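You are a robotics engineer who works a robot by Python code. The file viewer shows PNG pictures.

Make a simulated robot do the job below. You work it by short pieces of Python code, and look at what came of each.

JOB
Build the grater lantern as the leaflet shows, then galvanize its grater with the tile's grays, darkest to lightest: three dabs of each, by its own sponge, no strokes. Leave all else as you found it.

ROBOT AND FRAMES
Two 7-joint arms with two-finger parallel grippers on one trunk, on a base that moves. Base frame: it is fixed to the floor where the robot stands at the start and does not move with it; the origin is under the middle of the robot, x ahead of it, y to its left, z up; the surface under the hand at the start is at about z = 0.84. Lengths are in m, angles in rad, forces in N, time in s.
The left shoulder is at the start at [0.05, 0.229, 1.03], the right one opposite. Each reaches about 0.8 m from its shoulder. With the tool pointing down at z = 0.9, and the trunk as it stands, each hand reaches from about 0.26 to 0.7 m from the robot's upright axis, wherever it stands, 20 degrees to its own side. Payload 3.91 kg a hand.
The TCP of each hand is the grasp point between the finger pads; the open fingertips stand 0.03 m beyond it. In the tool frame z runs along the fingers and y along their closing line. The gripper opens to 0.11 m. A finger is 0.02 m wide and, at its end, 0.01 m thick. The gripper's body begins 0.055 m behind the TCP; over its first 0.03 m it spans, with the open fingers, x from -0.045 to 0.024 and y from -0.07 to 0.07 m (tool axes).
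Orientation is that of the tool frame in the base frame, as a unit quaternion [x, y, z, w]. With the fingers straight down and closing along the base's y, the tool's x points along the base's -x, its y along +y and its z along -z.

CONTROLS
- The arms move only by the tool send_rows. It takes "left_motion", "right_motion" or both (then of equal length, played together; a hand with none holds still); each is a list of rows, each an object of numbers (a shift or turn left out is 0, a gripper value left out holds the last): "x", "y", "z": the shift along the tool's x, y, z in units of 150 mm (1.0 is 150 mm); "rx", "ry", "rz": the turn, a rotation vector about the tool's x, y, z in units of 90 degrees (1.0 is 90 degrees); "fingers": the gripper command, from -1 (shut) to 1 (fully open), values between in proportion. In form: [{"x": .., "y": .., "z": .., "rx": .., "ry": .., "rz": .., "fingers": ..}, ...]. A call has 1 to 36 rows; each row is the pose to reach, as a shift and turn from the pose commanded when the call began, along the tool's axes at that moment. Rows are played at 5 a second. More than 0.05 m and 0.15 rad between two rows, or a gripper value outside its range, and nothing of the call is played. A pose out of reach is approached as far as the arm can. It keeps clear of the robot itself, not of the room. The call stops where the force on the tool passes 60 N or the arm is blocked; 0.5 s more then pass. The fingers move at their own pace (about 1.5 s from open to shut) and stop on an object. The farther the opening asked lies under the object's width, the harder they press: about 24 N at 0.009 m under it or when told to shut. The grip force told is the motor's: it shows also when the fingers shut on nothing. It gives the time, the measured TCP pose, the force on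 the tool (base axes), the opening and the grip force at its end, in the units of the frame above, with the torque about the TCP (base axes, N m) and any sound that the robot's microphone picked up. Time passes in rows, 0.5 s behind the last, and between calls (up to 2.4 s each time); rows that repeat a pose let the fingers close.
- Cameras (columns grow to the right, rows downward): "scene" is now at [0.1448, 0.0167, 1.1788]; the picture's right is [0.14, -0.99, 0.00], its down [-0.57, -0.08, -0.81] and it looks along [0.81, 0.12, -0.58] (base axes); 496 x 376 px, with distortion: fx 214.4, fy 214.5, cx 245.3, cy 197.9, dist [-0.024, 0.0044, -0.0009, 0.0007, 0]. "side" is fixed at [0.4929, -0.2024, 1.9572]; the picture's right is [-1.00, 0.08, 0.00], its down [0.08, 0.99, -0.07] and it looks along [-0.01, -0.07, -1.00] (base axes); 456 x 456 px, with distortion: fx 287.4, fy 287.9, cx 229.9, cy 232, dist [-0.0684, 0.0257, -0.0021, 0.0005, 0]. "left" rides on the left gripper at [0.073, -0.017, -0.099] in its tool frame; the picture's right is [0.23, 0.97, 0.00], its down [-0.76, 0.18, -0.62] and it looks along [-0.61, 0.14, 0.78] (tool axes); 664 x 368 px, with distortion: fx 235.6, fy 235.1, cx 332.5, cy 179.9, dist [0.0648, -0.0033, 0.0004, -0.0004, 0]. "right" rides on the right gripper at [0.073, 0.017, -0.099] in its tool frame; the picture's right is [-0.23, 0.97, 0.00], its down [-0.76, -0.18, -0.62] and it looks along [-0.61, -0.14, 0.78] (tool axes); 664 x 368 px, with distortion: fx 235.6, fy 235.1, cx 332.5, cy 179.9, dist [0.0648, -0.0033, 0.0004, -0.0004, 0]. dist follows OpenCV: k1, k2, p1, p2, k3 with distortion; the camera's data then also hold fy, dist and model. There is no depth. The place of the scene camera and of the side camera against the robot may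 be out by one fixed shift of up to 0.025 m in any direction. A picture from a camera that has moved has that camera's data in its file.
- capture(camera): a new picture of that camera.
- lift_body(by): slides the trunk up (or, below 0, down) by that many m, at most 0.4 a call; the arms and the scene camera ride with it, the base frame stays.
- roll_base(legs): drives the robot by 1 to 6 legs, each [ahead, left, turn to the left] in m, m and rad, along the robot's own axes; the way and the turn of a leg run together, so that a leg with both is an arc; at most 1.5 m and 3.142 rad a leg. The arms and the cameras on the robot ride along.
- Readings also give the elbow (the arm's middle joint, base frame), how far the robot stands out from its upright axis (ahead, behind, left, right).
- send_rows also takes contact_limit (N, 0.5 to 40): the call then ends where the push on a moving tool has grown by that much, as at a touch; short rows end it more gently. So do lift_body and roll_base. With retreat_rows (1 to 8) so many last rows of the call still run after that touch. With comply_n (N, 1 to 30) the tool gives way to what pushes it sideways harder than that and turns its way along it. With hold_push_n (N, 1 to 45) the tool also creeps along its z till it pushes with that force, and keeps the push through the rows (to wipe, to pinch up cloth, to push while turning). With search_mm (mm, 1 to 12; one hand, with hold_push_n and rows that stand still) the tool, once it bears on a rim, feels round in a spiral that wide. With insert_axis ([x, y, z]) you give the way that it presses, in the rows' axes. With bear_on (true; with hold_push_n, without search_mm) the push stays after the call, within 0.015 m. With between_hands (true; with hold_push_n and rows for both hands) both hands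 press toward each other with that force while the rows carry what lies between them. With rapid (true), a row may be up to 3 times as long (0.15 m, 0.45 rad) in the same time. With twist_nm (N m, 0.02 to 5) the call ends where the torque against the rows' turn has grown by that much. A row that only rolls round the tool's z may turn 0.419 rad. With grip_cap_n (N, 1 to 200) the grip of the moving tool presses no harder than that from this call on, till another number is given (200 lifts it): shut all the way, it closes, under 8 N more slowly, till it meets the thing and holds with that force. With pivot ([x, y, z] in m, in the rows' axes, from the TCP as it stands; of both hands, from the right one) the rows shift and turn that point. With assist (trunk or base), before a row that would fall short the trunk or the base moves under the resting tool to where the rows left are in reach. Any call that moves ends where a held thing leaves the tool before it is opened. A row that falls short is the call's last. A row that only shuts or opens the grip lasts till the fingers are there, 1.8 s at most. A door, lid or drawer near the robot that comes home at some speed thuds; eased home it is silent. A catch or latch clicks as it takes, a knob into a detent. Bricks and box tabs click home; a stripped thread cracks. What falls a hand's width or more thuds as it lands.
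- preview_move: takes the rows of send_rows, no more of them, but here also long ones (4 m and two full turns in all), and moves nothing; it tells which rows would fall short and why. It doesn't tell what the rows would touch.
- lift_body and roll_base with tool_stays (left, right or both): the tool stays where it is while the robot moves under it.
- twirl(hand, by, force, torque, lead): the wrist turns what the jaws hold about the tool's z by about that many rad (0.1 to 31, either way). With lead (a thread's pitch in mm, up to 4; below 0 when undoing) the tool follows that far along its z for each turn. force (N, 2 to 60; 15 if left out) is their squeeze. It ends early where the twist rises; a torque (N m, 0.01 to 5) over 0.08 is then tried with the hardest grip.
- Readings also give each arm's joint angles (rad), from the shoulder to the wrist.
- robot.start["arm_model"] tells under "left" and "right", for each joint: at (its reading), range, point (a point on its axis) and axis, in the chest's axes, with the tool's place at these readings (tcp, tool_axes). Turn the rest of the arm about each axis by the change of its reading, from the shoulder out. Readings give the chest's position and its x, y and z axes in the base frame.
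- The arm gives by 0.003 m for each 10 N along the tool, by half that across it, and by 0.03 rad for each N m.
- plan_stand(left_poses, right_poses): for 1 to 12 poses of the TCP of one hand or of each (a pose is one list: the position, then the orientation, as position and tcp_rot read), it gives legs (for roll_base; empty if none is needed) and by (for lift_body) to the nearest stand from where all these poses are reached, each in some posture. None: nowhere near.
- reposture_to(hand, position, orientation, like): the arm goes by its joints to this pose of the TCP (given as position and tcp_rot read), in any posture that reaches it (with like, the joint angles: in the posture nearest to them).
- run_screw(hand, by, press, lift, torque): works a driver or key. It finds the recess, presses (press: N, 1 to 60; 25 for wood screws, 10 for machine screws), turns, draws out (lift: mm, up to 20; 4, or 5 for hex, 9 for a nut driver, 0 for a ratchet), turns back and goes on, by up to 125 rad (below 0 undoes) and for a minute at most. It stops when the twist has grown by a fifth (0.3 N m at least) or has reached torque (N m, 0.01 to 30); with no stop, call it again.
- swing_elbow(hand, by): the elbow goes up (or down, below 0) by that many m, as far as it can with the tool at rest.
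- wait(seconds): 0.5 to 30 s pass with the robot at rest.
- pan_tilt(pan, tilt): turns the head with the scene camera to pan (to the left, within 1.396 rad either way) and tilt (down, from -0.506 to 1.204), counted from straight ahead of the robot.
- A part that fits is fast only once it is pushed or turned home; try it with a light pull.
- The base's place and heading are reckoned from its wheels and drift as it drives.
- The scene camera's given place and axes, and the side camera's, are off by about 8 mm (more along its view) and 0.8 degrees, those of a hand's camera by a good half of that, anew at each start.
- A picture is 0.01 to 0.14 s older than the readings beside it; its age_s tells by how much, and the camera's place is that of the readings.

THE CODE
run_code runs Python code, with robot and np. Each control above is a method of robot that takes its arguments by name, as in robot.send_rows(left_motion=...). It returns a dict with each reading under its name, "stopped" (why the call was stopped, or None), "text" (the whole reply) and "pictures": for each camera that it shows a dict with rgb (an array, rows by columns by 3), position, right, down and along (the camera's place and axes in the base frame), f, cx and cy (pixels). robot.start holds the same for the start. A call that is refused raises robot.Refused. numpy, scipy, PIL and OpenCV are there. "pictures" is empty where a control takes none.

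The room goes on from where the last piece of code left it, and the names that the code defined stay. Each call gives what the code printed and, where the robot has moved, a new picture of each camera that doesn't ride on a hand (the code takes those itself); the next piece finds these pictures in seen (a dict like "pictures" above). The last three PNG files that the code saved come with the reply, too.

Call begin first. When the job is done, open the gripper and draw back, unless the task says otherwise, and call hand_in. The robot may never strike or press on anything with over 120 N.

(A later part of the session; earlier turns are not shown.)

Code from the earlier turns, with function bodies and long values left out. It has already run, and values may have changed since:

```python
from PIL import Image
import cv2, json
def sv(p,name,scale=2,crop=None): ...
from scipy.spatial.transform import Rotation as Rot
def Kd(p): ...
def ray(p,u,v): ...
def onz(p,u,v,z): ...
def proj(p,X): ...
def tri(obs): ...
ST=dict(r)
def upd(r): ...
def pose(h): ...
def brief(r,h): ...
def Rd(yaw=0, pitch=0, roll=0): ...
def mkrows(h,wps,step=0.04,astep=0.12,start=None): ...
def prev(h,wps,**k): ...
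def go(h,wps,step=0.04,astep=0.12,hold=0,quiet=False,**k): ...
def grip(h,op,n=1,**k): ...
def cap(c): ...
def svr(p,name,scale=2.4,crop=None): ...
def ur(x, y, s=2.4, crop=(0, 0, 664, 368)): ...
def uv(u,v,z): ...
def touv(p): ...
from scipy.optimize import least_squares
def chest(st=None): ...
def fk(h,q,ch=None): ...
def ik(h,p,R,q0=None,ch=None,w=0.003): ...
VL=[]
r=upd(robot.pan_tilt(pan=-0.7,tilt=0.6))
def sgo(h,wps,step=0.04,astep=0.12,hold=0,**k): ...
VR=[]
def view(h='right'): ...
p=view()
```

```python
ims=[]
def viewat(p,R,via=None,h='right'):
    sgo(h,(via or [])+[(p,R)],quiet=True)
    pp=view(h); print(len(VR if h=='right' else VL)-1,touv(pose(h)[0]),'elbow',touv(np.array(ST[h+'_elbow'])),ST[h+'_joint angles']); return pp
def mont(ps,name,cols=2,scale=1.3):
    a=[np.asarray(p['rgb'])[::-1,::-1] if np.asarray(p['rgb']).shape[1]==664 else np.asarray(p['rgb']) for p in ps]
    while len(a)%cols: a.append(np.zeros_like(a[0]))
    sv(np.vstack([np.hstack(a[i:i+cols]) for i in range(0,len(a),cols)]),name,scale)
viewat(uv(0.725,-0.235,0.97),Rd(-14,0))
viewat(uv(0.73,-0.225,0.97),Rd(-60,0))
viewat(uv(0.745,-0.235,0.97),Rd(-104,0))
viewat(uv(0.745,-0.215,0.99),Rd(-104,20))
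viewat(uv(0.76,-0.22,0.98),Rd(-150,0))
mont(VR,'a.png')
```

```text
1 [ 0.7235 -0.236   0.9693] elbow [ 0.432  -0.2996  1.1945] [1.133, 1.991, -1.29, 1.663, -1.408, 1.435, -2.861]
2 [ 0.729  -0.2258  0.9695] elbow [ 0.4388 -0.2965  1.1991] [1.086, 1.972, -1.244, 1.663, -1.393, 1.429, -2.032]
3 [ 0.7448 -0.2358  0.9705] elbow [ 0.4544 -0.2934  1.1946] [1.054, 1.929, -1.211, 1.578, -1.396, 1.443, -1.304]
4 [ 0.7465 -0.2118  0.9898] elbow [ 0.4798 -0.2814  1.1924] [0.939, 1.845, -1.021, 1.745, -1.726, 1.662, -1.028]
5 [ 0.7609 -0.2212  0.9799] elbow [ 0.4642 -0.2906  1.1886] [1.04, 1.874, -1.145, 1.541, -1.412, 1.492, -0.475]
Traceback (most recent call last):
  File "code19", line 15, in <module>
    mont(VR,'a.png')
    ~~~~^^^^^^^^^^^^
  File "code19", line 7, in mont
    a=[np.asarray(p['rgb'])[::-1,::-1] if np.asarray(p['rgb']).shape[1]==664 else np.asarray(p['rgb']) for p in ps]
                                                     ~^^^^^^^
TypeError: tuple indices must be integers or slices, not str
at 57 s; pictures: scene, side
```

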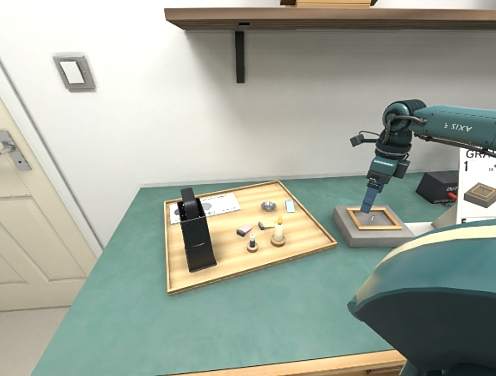

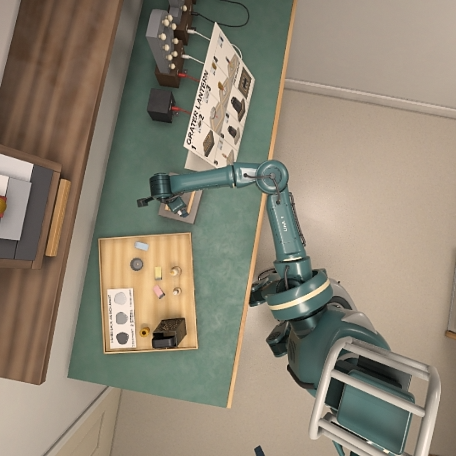

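```python
mont([v[0] for v in VR],'a.png')
for p,(t,R) in VR:
    print(R.inv().apply(p['position']-t),R.inv().apply(p['along']),R.inv().apply(p['right']))
```

```text
[ 0.0725  0.0183 -0.0985] [-0.6061 -0.1421  0.7826] [-0.2273  0.9738  0.0008]
[ 0.0718  0.0177 -0.0988] [-0.6073 -0.1388  0.7823] [-0.2248  0.9744 -0.0018]
[ 0.0738  0.0197 -0.0989] [-0.6077 -0.1436  0.781 ] [-0.2285  0.9736  0.0012]
[ 0.0757  0.0194 -0.0975] [-0.6071 -0.14    0.7822] [-0.2272  0.9739 -0.0022]
[ 0.072   0.0167 -0.0991] [-0.6064 -0.1445  0.7819] [-0.2287  0.9735  0.0025]
[ 0.0725  0.0157 -0.098 ] [-0.6069 -0.1393  0.7825] [-0.2254  0.9743 -0.0013]
at 57 s; pictures: a.png
```

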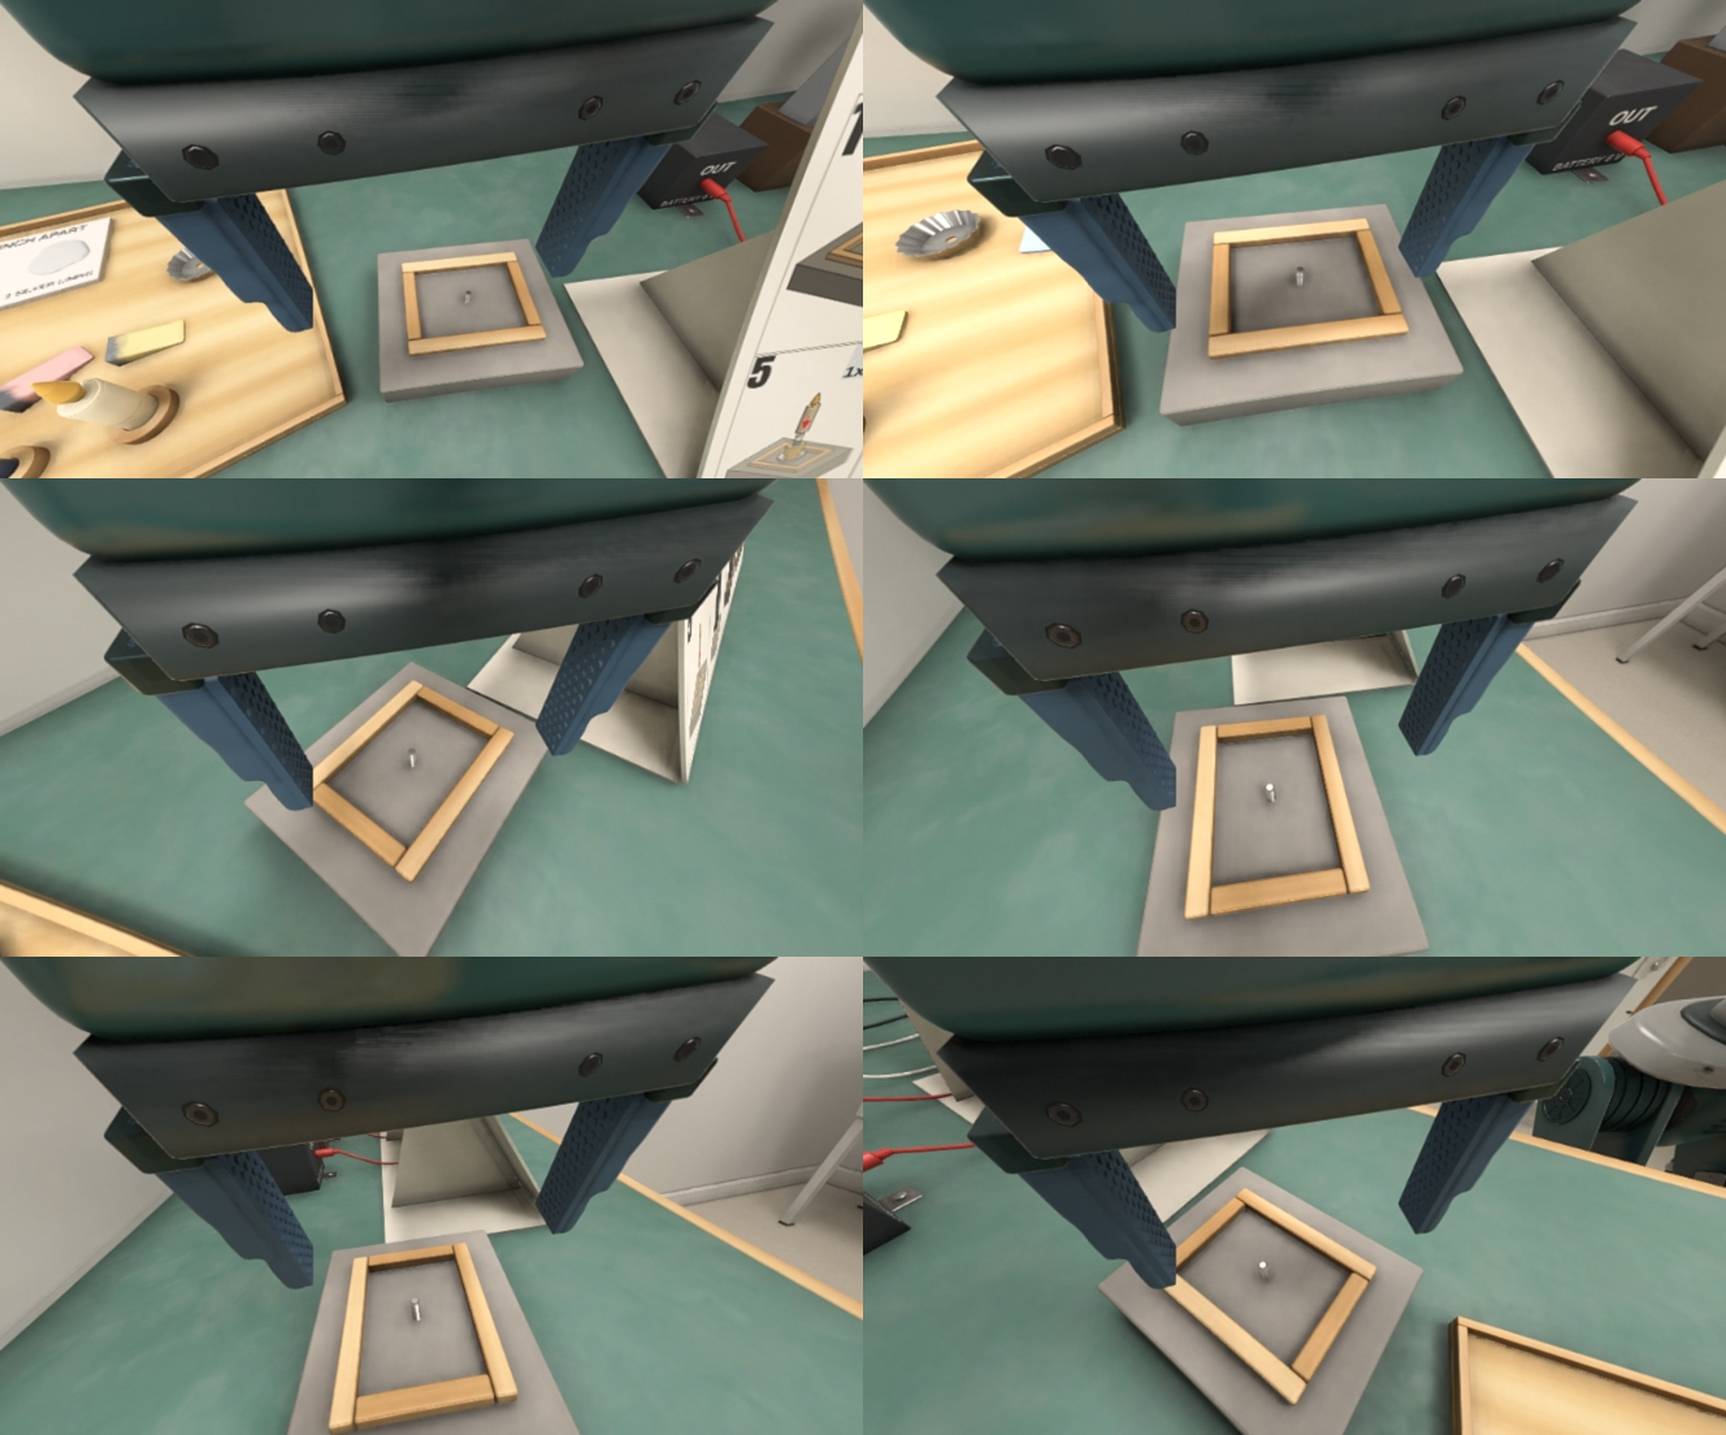

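```python
def flip(p): return np.asarray(p['rgb'])[::-1,::-1]
def cropimg(p,box,s):
    a=flip(p) if np.asarray(p['rgb']).shape[1]==664 else np.asarray(p['rgb'])
    im=Image.fromarray(a.astype(np.uint8).copy()).crop(box)
    return np.asarray(im.resize((im.width*s,im.height*s),Image.BICUBIC))
def fr(x,y): return 663-x,367-y   # flipped px -> raw px
BOX=[(270,150,470,330),(215,150,470,330),(180,135,435,368),(200,135,455,368),(200,190,455,368),(175,150,445,368)]
BOX=[(b[0],b[1],b[0]+270,b[1]+235) for b in BOX]
for k,n in enumerate(['a.png','b.png','c.png']):
    Image.fromarray(np.hstack([cropimg(VR[2*k+j][0],BOX[2*k+j],3) for j in range(2)])).save(n)
```

```text
at 57 s; pictures: a.png, b.png, c.png
```

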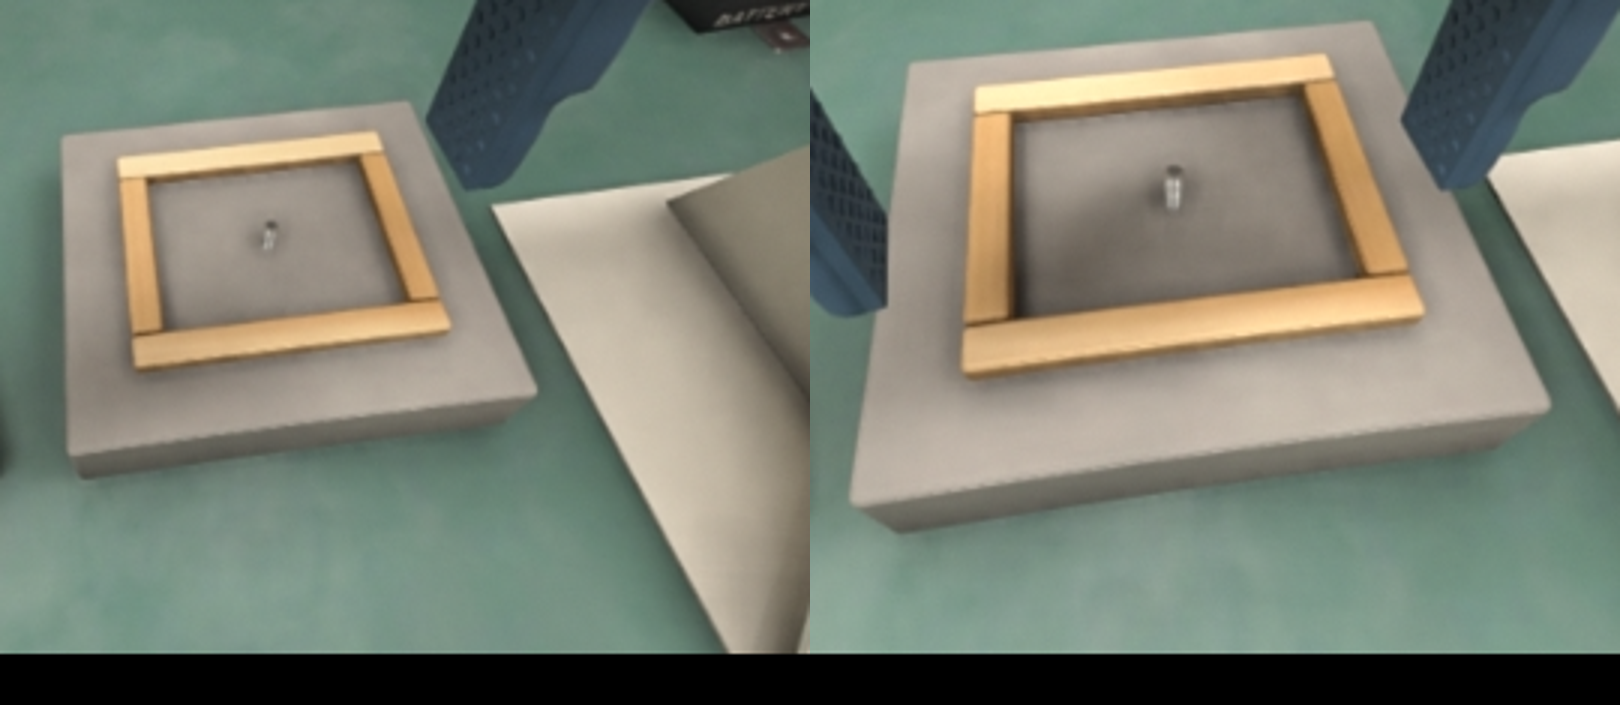

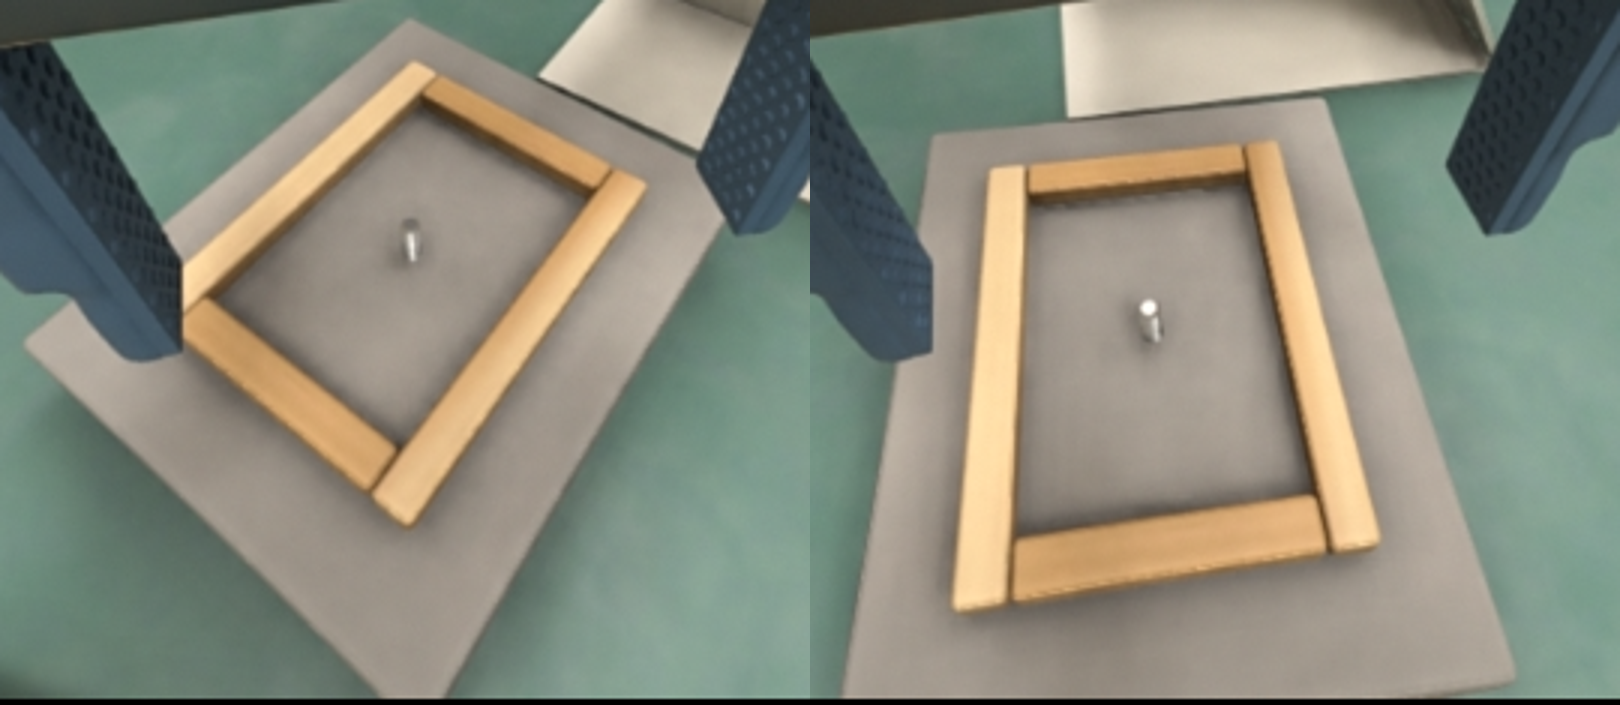

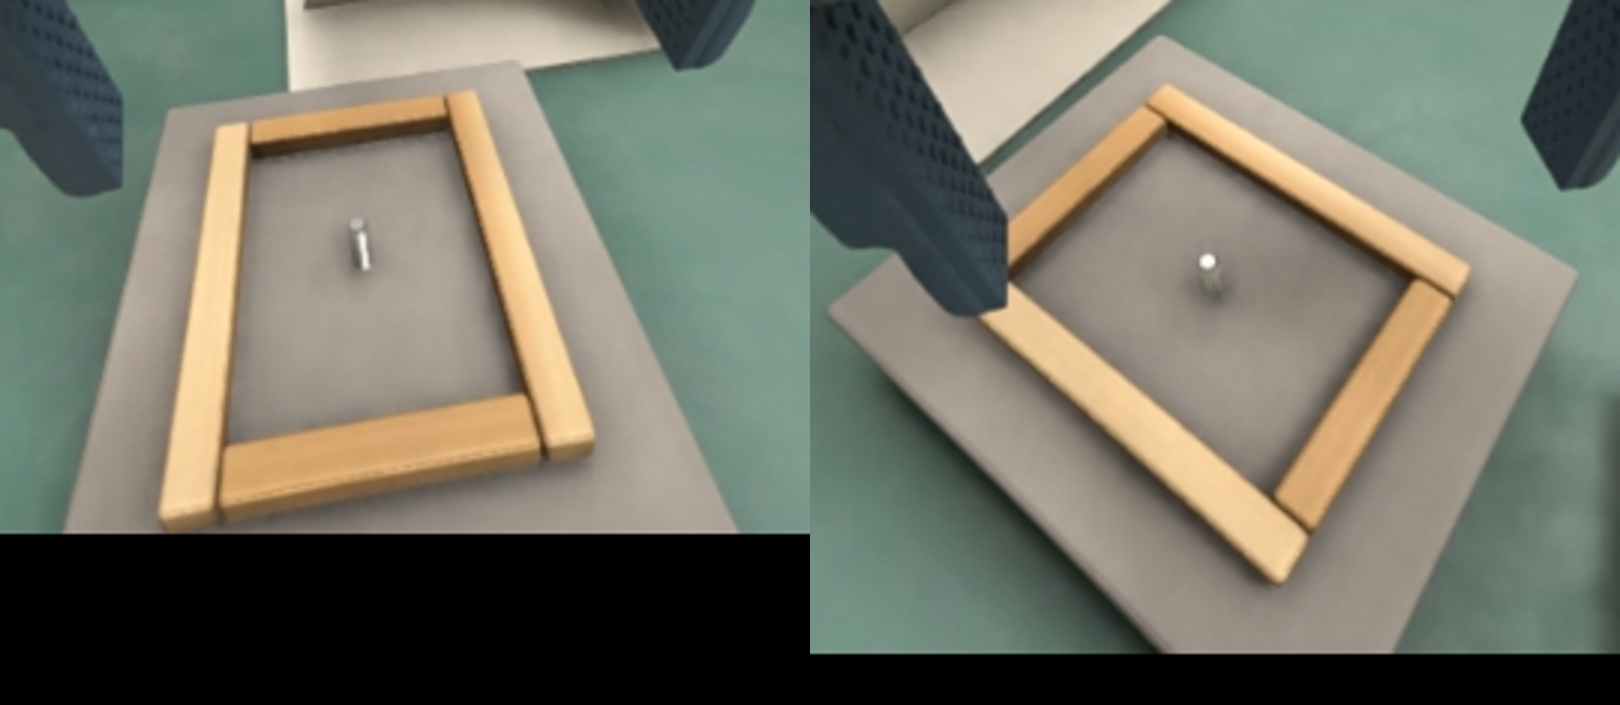

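```python
PK=[dict(sA=(68,457),sB=(62,136),sC=(409,100),sD=(538,394),fA=(133,365),fB=(117,158),fC=(377,131),fD=(451,327),peg=(271,227),lc=(492,206)),
dict(sA=(850,503),sB=(910,62),sC=(1371,20),sD=(1552,406),fA=(962,370),fB=(975,87),fC=(1327,54),fD=(1424,313),peg=(1174,172)),
dict(sC=(410,17),sB=(23,343),fC=(415,60),fD=(648,183),fA=(411,526),peg=(410,224),lc=(538,77)),
dict(sC=(932,134),sD=(1324,97),sA=(1517,682),fC=(989,168),fD=(1277,140),fA=(1380,543),fB=(952,607),peg=(1149,307),lc=(1067,117)),
dict(sC=(168,108),sD=(520,60),fC=(217,126),fD=(474,89),fA=(595,440),fB=(160,516),peg=(358,225)),
dict(sD=(1162,34),sA=(1579,271),sC=(828,311),fD=(1167,83),fA=(1471,269),fB=(1281,584),peg=(1208,261))]
OB=[]
for i,d in enumerate(PK):
    for n,(x,y) in d.items():
        x=x-810*(i%2)
        OB.append((i,n,fr(BOX[i][0]+(x+.5)/3-.5,BOX[i][1]+(y+.5)/3-.5)))
NOM={'right':(np.array([0.073,0.0175,-0.0988]),np.array([[-0.2272,0.9738,0],[0,0,0],[-0.607,-0.1416,0.782]])),
     'left':(np.array([0.073,-0.0175,-0.0988]),np.array([[0.2272,0.9738,0],[0,0,0],[-0.607,0.1416,0.782]]))}
for h in NOM:
    M=NOM[h][1]; M[2]/=np.linalg.norm(M[2]); M[0]-=M[2]*(M[0]@M[2]); M[0]/=np.linalg.norm(M[0]); M[1]=np.cross(M[2],M[0])
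def corr(p,x,mode='pic',tp=None,h='right'):
    q=dict(p)
    if mode=='pic':
        M=np.array([p['right'],p['down'],p['along']]).T; c=np.array(p['position'])
    else:
        M=tp[1].as_matrix()@NOM[h][1].T; c=tp[0]+tp[1].apply(NOM[h][0])
    q['position']=c+M@x[:3]; M2=M@Rot.from_rotvec(x[3:6]).as_matrix()
    q['right'],q['down'],q['along']=M2.T
    return q
def BA(V,OB,mode,h='right',free=0):
    names=sorted({o[1] for o in OB}); vs=sorted({o[0] for o in OB})
    X0=[tri([(V[i][0],*px) for i,m,px in OB if m==n])[0] for n in names]
    def f(x):
        X=x[6:6+3*len(names)].reshape(-1,3); res=[]
        D=x[6+3*len(names):].reshape(-1,6) if free else None
        C={i:corr(V[i][0],x[:6]+(D[k] if free else 0),mode,V[i][1],h) for k,i in enumerate(vs)}
        for i,n,px in OB: res+=list((proj(C[i],X[names.index(n)])[0]-px)/0.5)
        res+=list(x[:3]/0.004)+list(x[3:6]/0.008)
        if free: res+=list((D/np.array([free]*3+[free*2]*3)).ravel())
        return np.array(res)
    s=least_squares(f,np.r_[np.zeros(6),np.ravel(X0),np.zeros(6*len(vs) if free else 0)],x_scale=0.001)
    print(mode,'rms px',np.sqrt(np.mean((s.fun[:2*len(OB)]*.5)**2)),'cam',s.x[:6],'sd',np.sqrt(np.diag(np.linalg.inv(s.jac.T@s.jac))[:6]))
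    if free: print(s.x[6+3*len(names):].reshape(-1,6))
    return s.x[:6],dict(zip(names,s.x[6:6+3*len(names)].reshape(-1,3)))
x1,X1=BA(VR,OB,'pic'); x2,X2=BA(VR,OB,'tcp'); x3,X3=BA(VR,OB,'pic',free=0.001)
for n in X1: print(n,touv(X1[n]),touv(X2[n]),touv(X3[n]))
```

```text
pic rms px 0.8684037079650796 cam [ 0.0013 -0.0019 -0.0022 -0.0043  0.0003  0.0114] sd [0.0005 0.0006 0.0008 0.0022 0.0025 0.0034]
tcp rms px 0.5085073177856123 cam [ 0.0029 -0.0059 -0.0023 -0.0011 -0.0041  0.0003] sd [0.0005 0.0006 0.0009 0.0022 0.0025 0.0033]
pic rms px 0.23835499370712235 cam [ 0.001  -0.0017 -0.0017 -0.0007  0.0036  0.0009] sd [0.001  0.0019 0.0025 0.0034 0.005  0.0058]
[[-0.0004  0.0001  0.0002 -0.0002 -0.0001 -0.0001]
 [ 0.0004 -0.0007  0.0002  0.0002  0.      0.0005]
 [ 0.0003 -0.0003  0.0005 -0.     -0.0003  0.0007]
 [-0.0014  0.001  -0.0003 -0.0007 -0.0006 -0.0016]
 [ 0.0011 -0.0002 -0.0003  0.0005  0.001  -0.0004]
 [ 0.     -0.     -0.0004  0.0002  0.0002  0.001 ]]
fA [ 0.7199 -0.1817  0.8904] [ 0.7181 -0.1812  0.8801] [ 0.719  -0.1819  0.8898]
fB [ 0.8115 -0.1916  0.8927] [ 0.8144 -0.1914  0.8802] [ 0.8112 -0.1912  0.8904]
fC [ 0.7995 -0.3103  0.8907] [ 0.8017 -0.3144  0.8802] [ 0.7999 -0.3096  0.8896]
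fD [ 0.7069 -0.299   0.8916] [ 0.7054 -0.3035  0.8811] [ 0.7072 -0.2993  0.8907]
lc [ 0.7759 -0.3729  0.8396] [ 0.7756 -0.3771  0.8308] [ 0.7759 -0.3713  0.8404]
peg [ 0.7593 -0.2456  0.8988] [ 0.7599 -0.2477  0.8881] [ 0.7592 -0.2455  0.8977]
sA [ 0.7001 -0.1535  0.8799] [ 0.6964 -0.152   0.8708] [ 0.6981 -0.154   0.8802]
sB [ 0.8374 -0.169   0.8827] [ 0.8392 -0.167   0.8721] [ 0.8371 -0.1678  0.8805]
sC [ 0.8188 -0.3364  0.8831] [ 0.8229 -0.3427  0.8705] [ 0.8201 -0.3364  0.881 ]
sD [ 0.6809 -0.3219  0.8819] [ 0.6784 -0.3276  0.8711] [ 0.6814 -0.3226  0.8811]
at 57 s; pictures: none, as the robot has not moved
```

```python
for i in range(3):
    r=upd(robot.wait(seconds=0.5)); c=robot.capture(camera='right'); print(r['right_position'],r['right_tcp_rot'],c['pictures']['right']['position'],list(c.keys()))
for i in range(5):
    r=upd(robot.send_rows(right_motion=[dict(z=-0.02),dict(z=0),dict(z=0)])); c=robot.capture(camera='right')['pictures']['right']; print(r['right_position'],r['right_tcp_rot'],c['position'],c['along'],r['left_position'],r['chest position'],r['robot x, y, heading'])
p=VR[3][0]
Image.fromarray(np.hstack([cropimg(p,(170,190,260,270),9),cropimg(p,(390,150,480,230),9)])).save('a.png')
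```

```text
[0.6847, -0.3987, 0.98] [0.966, 0.257, -0.001, -0.002] [ 0.7557 -0.3766  1.0778] ['stopped', 'text', 'taken', 'pictures']
[0.6847, -0.3987, 0.98] [0.966, 0.257, -0.001, -0.002] [ 0.7557 -0.3766  1.0778] ['stopped', 'text', 'taken', 'pictures']
[0.6847, -0.3987, 0.98] [0.966, 0.257, -0.001, -0.002] [ 0.7558 -0.3766  1.0778] ['stopped', 'text', 'taken', 'pictures']
[0.6843, -0.3988, 0.9814] [0.966, 0.257, -0.001, -0.002] [ 0.7569 -0.3769  1.078 ] [-0.5985 -0.1785 -0.781 ] [0.4554, 0.4159, 1.1494] [0.2099, 0.1079, 1.1441] [0.2093, 0.1067, 0.353]
[0.6833, -0.3992, 0.9811] [0.966, 0.258, -0.001, -0.002] [ 0.7573 -0.3772  1.0792] [-0.5971 -0.1779 -0.7822] [0.4554, 0.4159, 1.1494] [0.2099, 0.1079, 1.1441] [0.2093, 0.1067, 0.353]
[0.684, -0.3989, 0.9811] [0.966, 0.257, -0.001, -0.002] [ 0.757  -0.3764  1.0794] [-0.5959 -0.1788 -0.783 ] [0.4554, 0.416, 1.1494] [0.2099, 0.1079, 1.1441] [0.2093, 0.1067, 0.353]
[0.6842, -0.3988, 0.9809] [0.966, 0.257, -0.001, -0.002] [ 0.7571 -0.3763  1.0792] [-0.596  -0.1788 -0.7829] [0.4554, 0.4159, 1.1494] [0.2099, 0.1079, 1.1441] [0.2093, 0.1067, 0.353]
[0.6842, -0.3986, 0.9811] [0.966, 0.257, -0.001, -0.002] [ 0.7571 -0.3762  1.0795] [-0.5957 -0.1788 -0.7831] [0.4554, 0.4159, 1.1494] [0.2099, 0.1079, 1.1441] [0.2093, 0.1067, 0.353]
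at 62 s; pictures: scene, side, a.png
```

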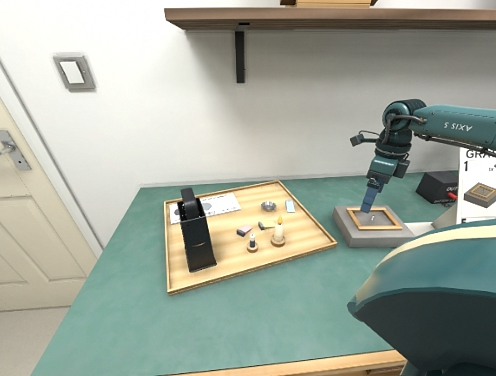

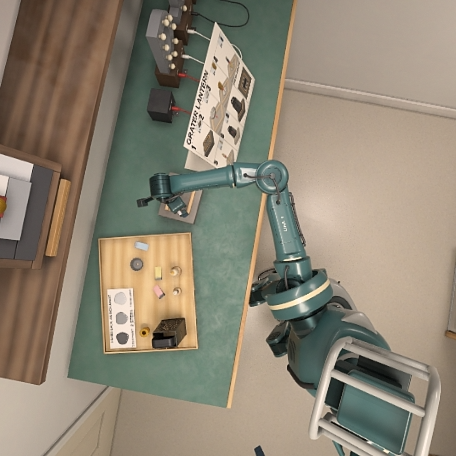

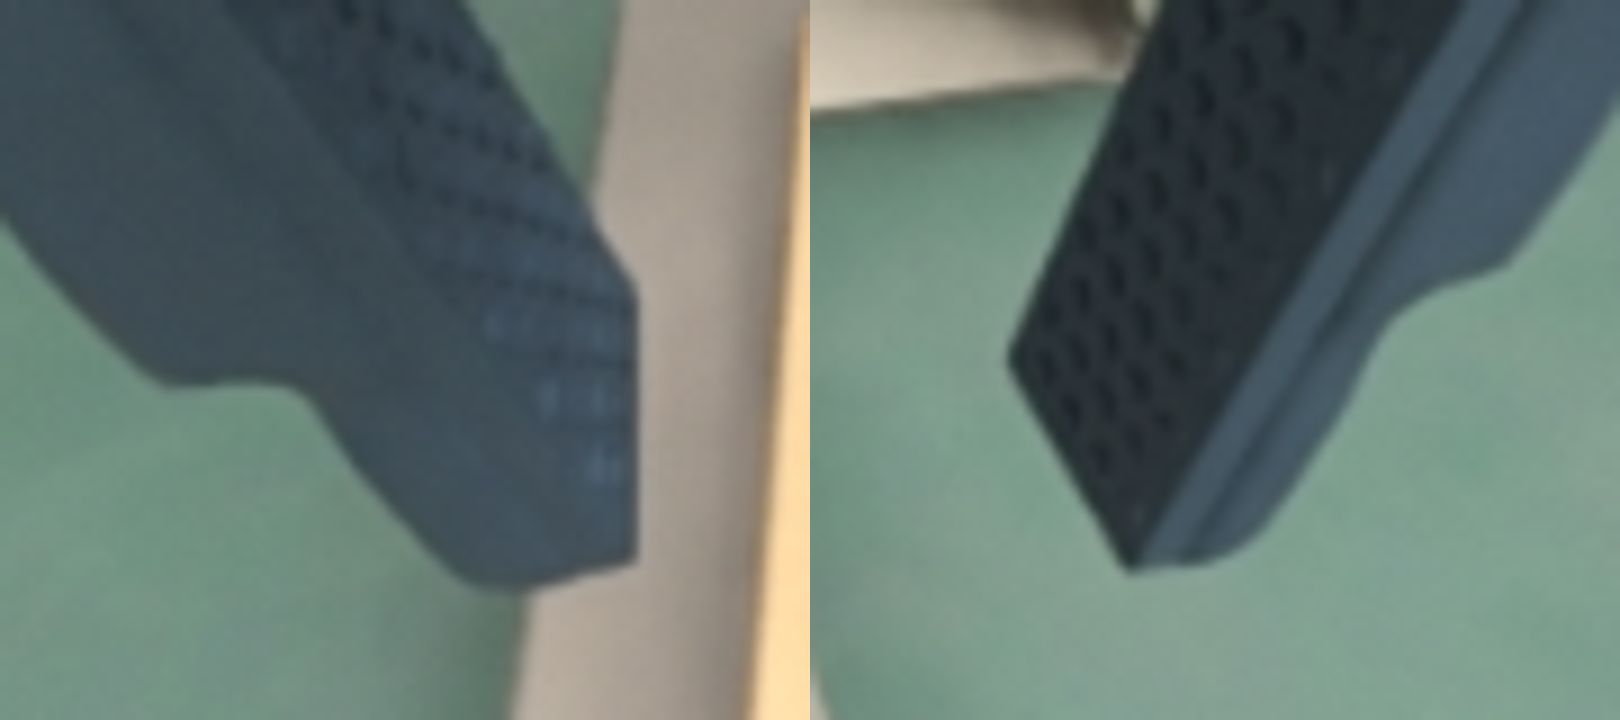

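```python
def cp(x,y,box,s,off=0): return fr(box[0]+(x-off+.5)/s-.5,box[1]+(y+.5)/s-.5)
FT={'right':[((-1,1),cp(638,292,(170,190),9)),((1,1),cp(638,562,(170,190),9)),((-1,-1),cp(1005,360,(390,150),9,810)),((1,-1),cp(1128,577,(390,150),9,810))]}
def avgpose(v,h='right'):
    p,(t,R)=v
    M=np.array([p['right'],p['down'],p['along']]).T
    R2=Rot.from_matrix(M@NOM[h][1]); t2=np.array(p['position'])-R2.apply(NOM[h][0])
    Ra=R*Rot.from_rotvec(0.3*(R.inv()*R2).as_rotvec())
    return 0.7*t+0.3*t2,Ra
ID=(np.zeros(3),Rot.identity())
def BA2(V,OB,h='right',free=0.0005,ft=True):
    names=sorted({o[1] for o in OB}); vs=sorted({o[0] for o in OB})
    X0=[tri([(V[i][0],*px) for i,m,px in OB if m==n])[0] for n in names]
    TP={i:avgpose(V[i],h) for i in vs}
    def f(x):
        X=x[8:8+3*len(names)].reshape(-1,3); res=[]
        D=x[8+3*len(names):].reshape(-1,6)
        C={i:corr(V[i][0],x[:6],'tcp',(TP[i][0]+D[k,:3],TP[i][1]*Rot.from_rotvec(D[k,3:])),h) for k,i in enumerate(vs)}
        for i,n,px in OB: res+=list((proj(C[i],X[names.index(n)])[0]-px)/0.35)
        c0=corr(V[vs[0]][0],x[:6],'tcp',ID,h)
        for (a,b),px in FT[h]: res+=list((proj(c0,[a*(0.01+x[6]),b*0.055,0.03+x[7]])[0]-px)/(0.35 if ft else 100))
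        res+=list(x[:3]/0.003)+list(x[3:6]/0.006)+[x[6]/0.001,x[7]/0.001]
        res+=list((D/np.array([free]*3+[free*3]*3)).ravel())
        return np.array(res)
    s=least_squares(f,np.r_[np.zeros(8),np.ravel(X0),np.zeros(6*len(vs))],x_scale=0.001)
    print('rms px',np.sqrt(np.mean((s.fun[:2*len(OB)]*.35)**2)),'cam',s.x[:8],'sd',np.sqrt(np.diag(np.linalg.inv(s.jac.T@s.jac))[:8]))
    print('tips',s.fun[2*len(OB):2*len(OB)+8]*.35)
    print(s.x[8+3*len(names):].reshape(-1,6))
    return s.x[:6],dict(zip(names,s.x[8:8+3*len(names)].reshape(-1,3)))
xr,XS=BA2(VR,OB)
for n in XS: print(n,touv(XS[n]))
CAL={'right':xr,'left':np.zeros(6)}
```

```text
rms px 0.24591886123815218 cam [ 0.0011 -0.0026  0.003   0.0016  0.0034 -0.0016 -0.0004 -0.0003] sd [0.0004 0.0006 0.0007 0.0023 0.0023 0.0017 0.0001 0.0008]
tips [-0.3411  0.0008  0.1137  0.0033  0.219   0.1222  0.109   0.1178]
[[-0.0004 -0.0011 -0.0006  0.0007  0.0006  0.0007]
 [-0.0003  0.0001 -0.0003 -0.0002 -0.0001  0.0003]
 [ 0.0005  0.0004 -0.     -0.0003 -0.0005  0.001 ]
 [ 0.0002  0.001   0.0005  0.0003  0.0004 -0.0012]
 [ 0.0003 -0.0002  0.0001  0.      0.0003 -0.0006]
 [-0.0003 -0.0003  0.0003 -0.0007 -0.0005  0.    ]]
fA [ 0.7189 -0.1839  0.8884]
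fB [ 0.8101 -0.1929  0.8886]
fC [ 0.7991 -0.3098  0.8877]
fD [ 0.7076 -0.2998  0.889 ]
lc [ 0.7756 -0.3711  0.8385]
peg [ 0.7588 -0.2466  0.896 ]
sA [ 0.6983 -0.1563  0.879 ]
sB [ 0.8359 -0.1698  0.8783]
sC [ 0.8191 -0.3363  0.8791]
sD [ 0.6821 -0.3229  0.8794]
at 62 s; pictures: none, as the robot has not moved
```

```python
def CC(v,h='right'):
    return corr(v[0],CAL[h],'tcp',avgpose(v,h),h)
viewat(uv(0.75,0.0,1.04),Rd(-104,0),via=[(uv(0.76,-0.2,1.04),Rd(-120,0))])   #6
viewat(uv(0.72,0.06,1.02),Rd(-20,0))   #7
viewat(uv(0.84,0.04,0.96),Rd(-20,0),via=[(uv(0.84,0.04,1.02),Rd(-20,0))])   #8
viewat(uv(0.85,0.03,0.96),Rd(-104,0))   #9
mont([v[0] for v in VR[6:]],'a.png')
```

```text
6 [0.7477 0.0004 1.0383] elbow [ 0.571  -0.2228  1.1292] [1.117, 1.415, -0.792, 1.813, -1.566, 1.904, -0.6]
7 [0.7201 0.0583 1.0216] elbow [ 0.5964 -0.1945  1.118 ] [1.171, 1.302, -0.888, 1.911, -1.566, 1.887, -1.869]
8 [0.8386 0.042  0.96  ] elbow [ 0.6185 -0.1544  1.096 ] [1.147, 1.133, -0.951, 1.4, -1.789, 1.765, -2.243]
9 [0.8519 0.0283 0.9595] elbow [ 0.6167 -0.1516  1.0887] [1.114, 1.115, -0.88, 1.33, -1.829, 1.784, -0.855]
at 74 s; pictures: scene, side, a.png
```

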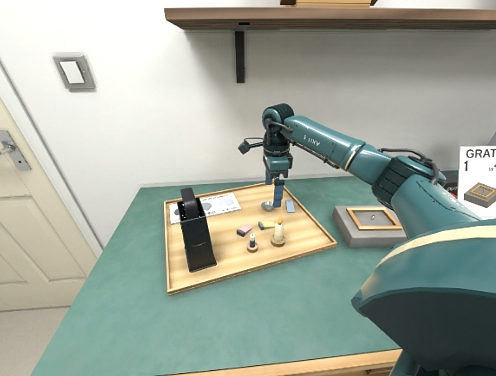

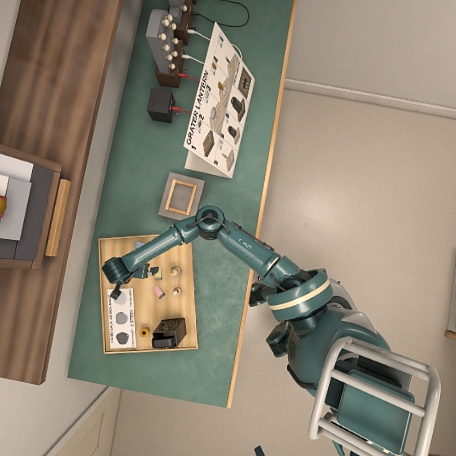

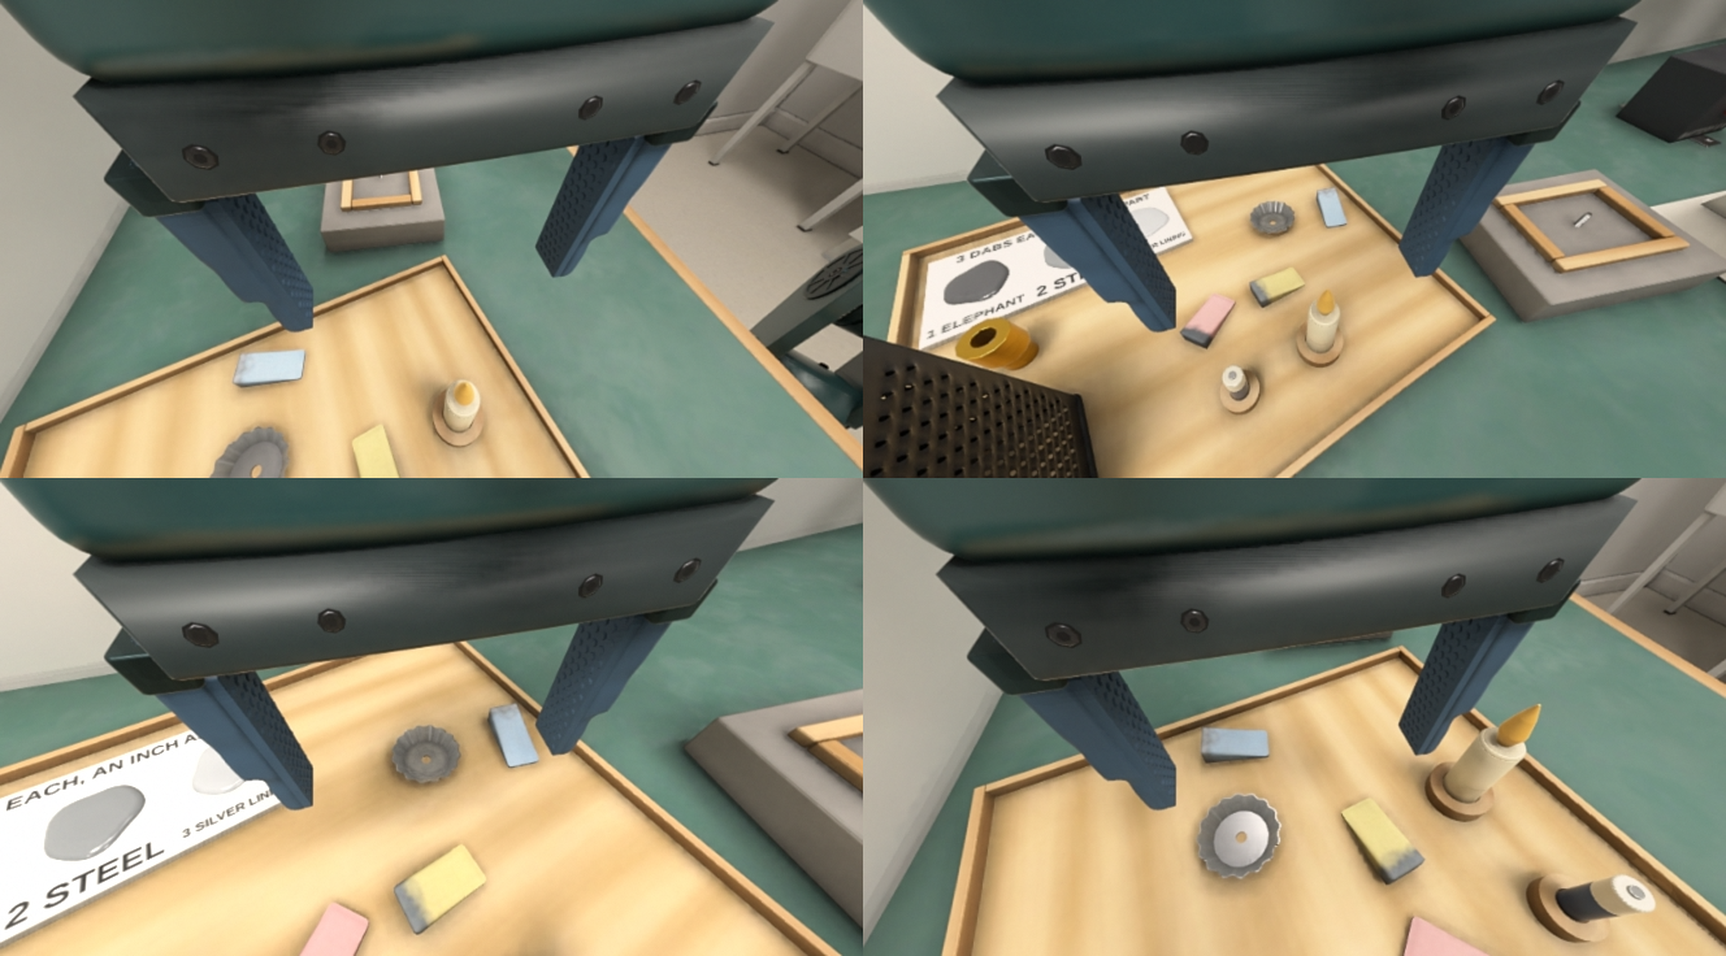

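```python
def mp(x,y,s=1.3):
    x=(x+.5)/s-.5;y=(y+.5)/s-.5
    return fr(x%664,y%368)
C={i:CC(VR[i]) for i in range(len(VR))}
def T(*o):
    X,e=tri([(C[i],*px) for i,px in o]); return X,e
def pT(n,*o):
    X,e=T(*o); print(n,touv(X),e); return X
tin=pT('tin',(6,mp(258,471)),(7,mp(1272,222)),(8,mp(426,760)),(9,mp(1241,837)))
pT('flame',(6,mp(463,381)),(7,mp(1328,289)),(9,mp(1539,704)))
pT('cell',(7,mp(1233,375)),(9,mp(1636,891)))
pT('traycorner',(6,mp(444,256)),(7,mp(1495,318)),(9,mp(1402,648)))
b8=(290,175);b9=(248,235)
Image.fromarray(np.hstack([cropimg(VR[8][0],(*b8,b8[0]+80,b8[1]+80),10),cropimg(VR[9][0],(*b9,b9[0]+80,b9[1]+80),10)])).save('a.png')
```

```text
tin [0.888  0.0296 0.8486] [0.0019, 0.0003, 0.0006, 0.0012]
flame [0.7371 0.0303 0.9431] [0.0006, 0.0005, 0.0002]
cell [0.7195 0.1032 0.897 ] [0.0001, 0.0001]
traycorner [ 0.7069 -0.1221  0.8556] [0.0011, 0.0022, 0.0012]
at 74 s; pictures: a.png
```

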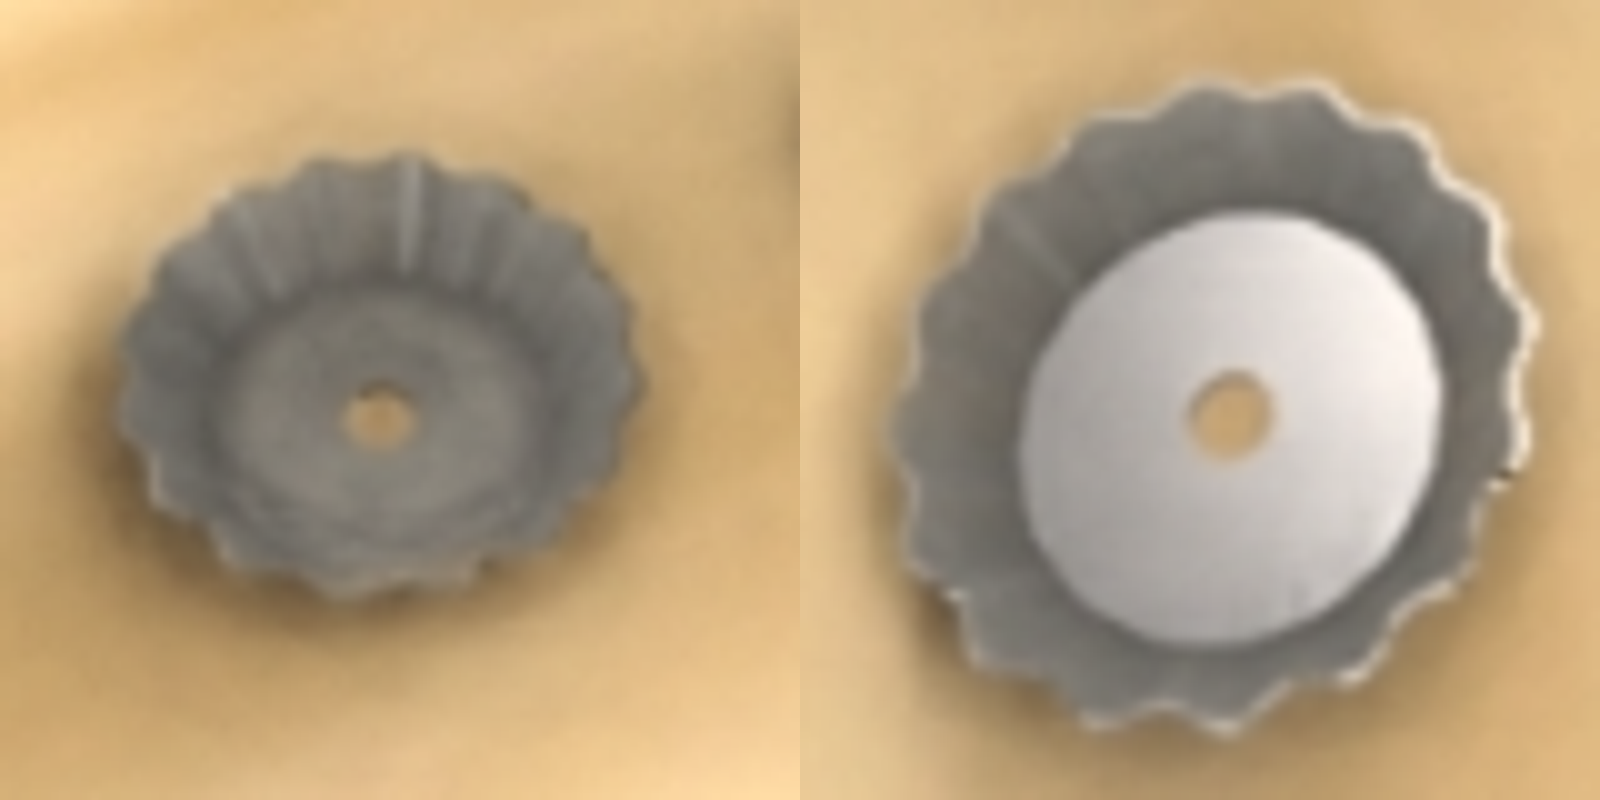

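```python
def fitcirc(obs,x0,fixz=None):
    # obs: list of (cam, [px]); horizontal circle cx,cy,z,r
    def f(x):
        z=fixz if fixz is not None else x[2]
        return np.array([np.linalg.norm(onz(c,*px,z)[:2]-x[:2])-x[3] for c,pxs in obs for px in pxs]+[1e-4*(x[2]-x0[2])])
    s=least_squares(f,x0,x_scale=0.001); x=s.x
    if fixz is not None: x[2]=fixz
    print('circle',touv(x[:3]),'r',round(x[3],4),'rms',round(float(np.sqrt(np.mean(s.fun**2))),5)); return x
r8=[(120,410),(122,335),(160,255),(225,190),(320,155),(410,152),(505,175),(583,230),(635,305),(645,385),(555,545),(465,585),(345,598),(235,565),(152,497)]
r9=[(888,430),(915,305),(990,195),(1085,120),(1205,78),(1320,75),(1420,118),(1495,205),(1540,322),(1525,465),(1465,583),(1360,685),(1225,738),(1095,730),(975,665),(908,565)]
rim=fitcirc([(C[8],[cp(*q,b8,10) for q in r8]),(C[9],[cp(*q,b9,10,800) for q in r9])],[*tin[:2],0.86,0.024])
for q in r9: 
    d=touv(onz(C[9],*cp(*q,b9,10,800),rim[2])-rim[:3]); print(round(np.degrees(np.arctan2(d[1],d[0]))),end=' ')
h9=[(1185,420),(1235,367),(1277,410),(1228,463)]
fitcirc([(C[9],[cp(*q,b9,10,800) for q in h9])],[*tin[:2],0.847,0.003],fixz=0.847)
fitcirc([(C[9],[cp(*q,b9,10,800) for q in [(1020,450),(1100,270),(1260,210),(1400,280),(1442,400),(1370,580),(1200,645),(1070,590)]])],[*tin[:2],0.847,0.016],fixz=0.847)
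print(touv(onz(C[8],*cp(380,416,b8,10),0.847)))
```

```text
circle [0.8884 0.0297 0.8602] r 0.026 rms 0.00028
-4 -25 -48 -70 -94 -116 -138 -160 176 151 130 107 85 64 41 20 circle [0.8889 0.0286 0.847 ] r 0.0039 rms 4e-05
circle [0.8888 0.0286 0.847 ] r 0.018 rms 0.00015
[0.8901 0.0292 0.847 ]
at 74 s; pictures: none, as the robot has not moved
```

```python
def rel(h,d,R=None,**k):
    p,R0=pose(h); return go(h,[(p+np.array(d),R if R is not None else R0)],**k)
def toolcam(p,h='right'): return corr(p,CAL[h],'tcp',ID,h)
def overlay(cam,pts,name,box,s,cols=None):
    a=cropimg(cam,box,s).copy()
    hand=np.asarray(cam['rgb']).shape[1]==664
    for k,P_ in enumerate(pts):
        for u_,v_ in proj(cam,P_):
            x,y=fr(u_,v_) if hand else (u_,v_)
            cv2.circle(a,(int(round((x-box[0]+.5)*s-.5)),int(round((y-box[1]+.5)*s-.5))),2,[(255,0,0),(0,255,0),(0,128,255),(255,0,255)][k%4],-1)
    if name: Image.fromarray(a).save(name)
    return a
def circ(c,r,n=24): 
    t=np.linspace(0,2*np.pi,n,endpoint=False); return np.array(c)+r*np.c_[np.cos(t),np.sin(t),0*t]
tinc=uv(0.889,0.029,0.847)
grip('right',0.07,n=4)
sgo('right',[(uv(0.889,0.029,0.95),Rd(-30,0)),(uv(0.889,0.029,0.90),Rd(-30,0))],step=0.02)
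p=view(); c=CC(VR[-1])
overlay(c,[circ(tinc,0.004,8),circ(tinc+[0,0,0.0132],0.026)],'a.png',(220,130,440,290),6)
```

```text
t=75.8 stop=None pos=[0.8334, -0.1786, 0.9595] q=[0.787, 0.617, 0.001, -0.002] F=[0.6, 0.2, 0.3] T=[0.0, -0.02, -0.04] op=0.0699 g=0.0 right joints allow a turn about the tool's z of: [3.84, -2.094] stops so far: 1
t=79.0 stop=None pos=[0.8704, -0.1868, 0.9008] q=[0.259, 0.966, 0.001, -0.001] F=[0.1, -0.2, -0.1] T=[0.02, -0.03, 0.02] op=0.0699 g=0.1 right joints allow a turn about the tool's z of: [5.411, -0.698] stops so far: 1
at 80 s; pictures: scene, side, a.png
```

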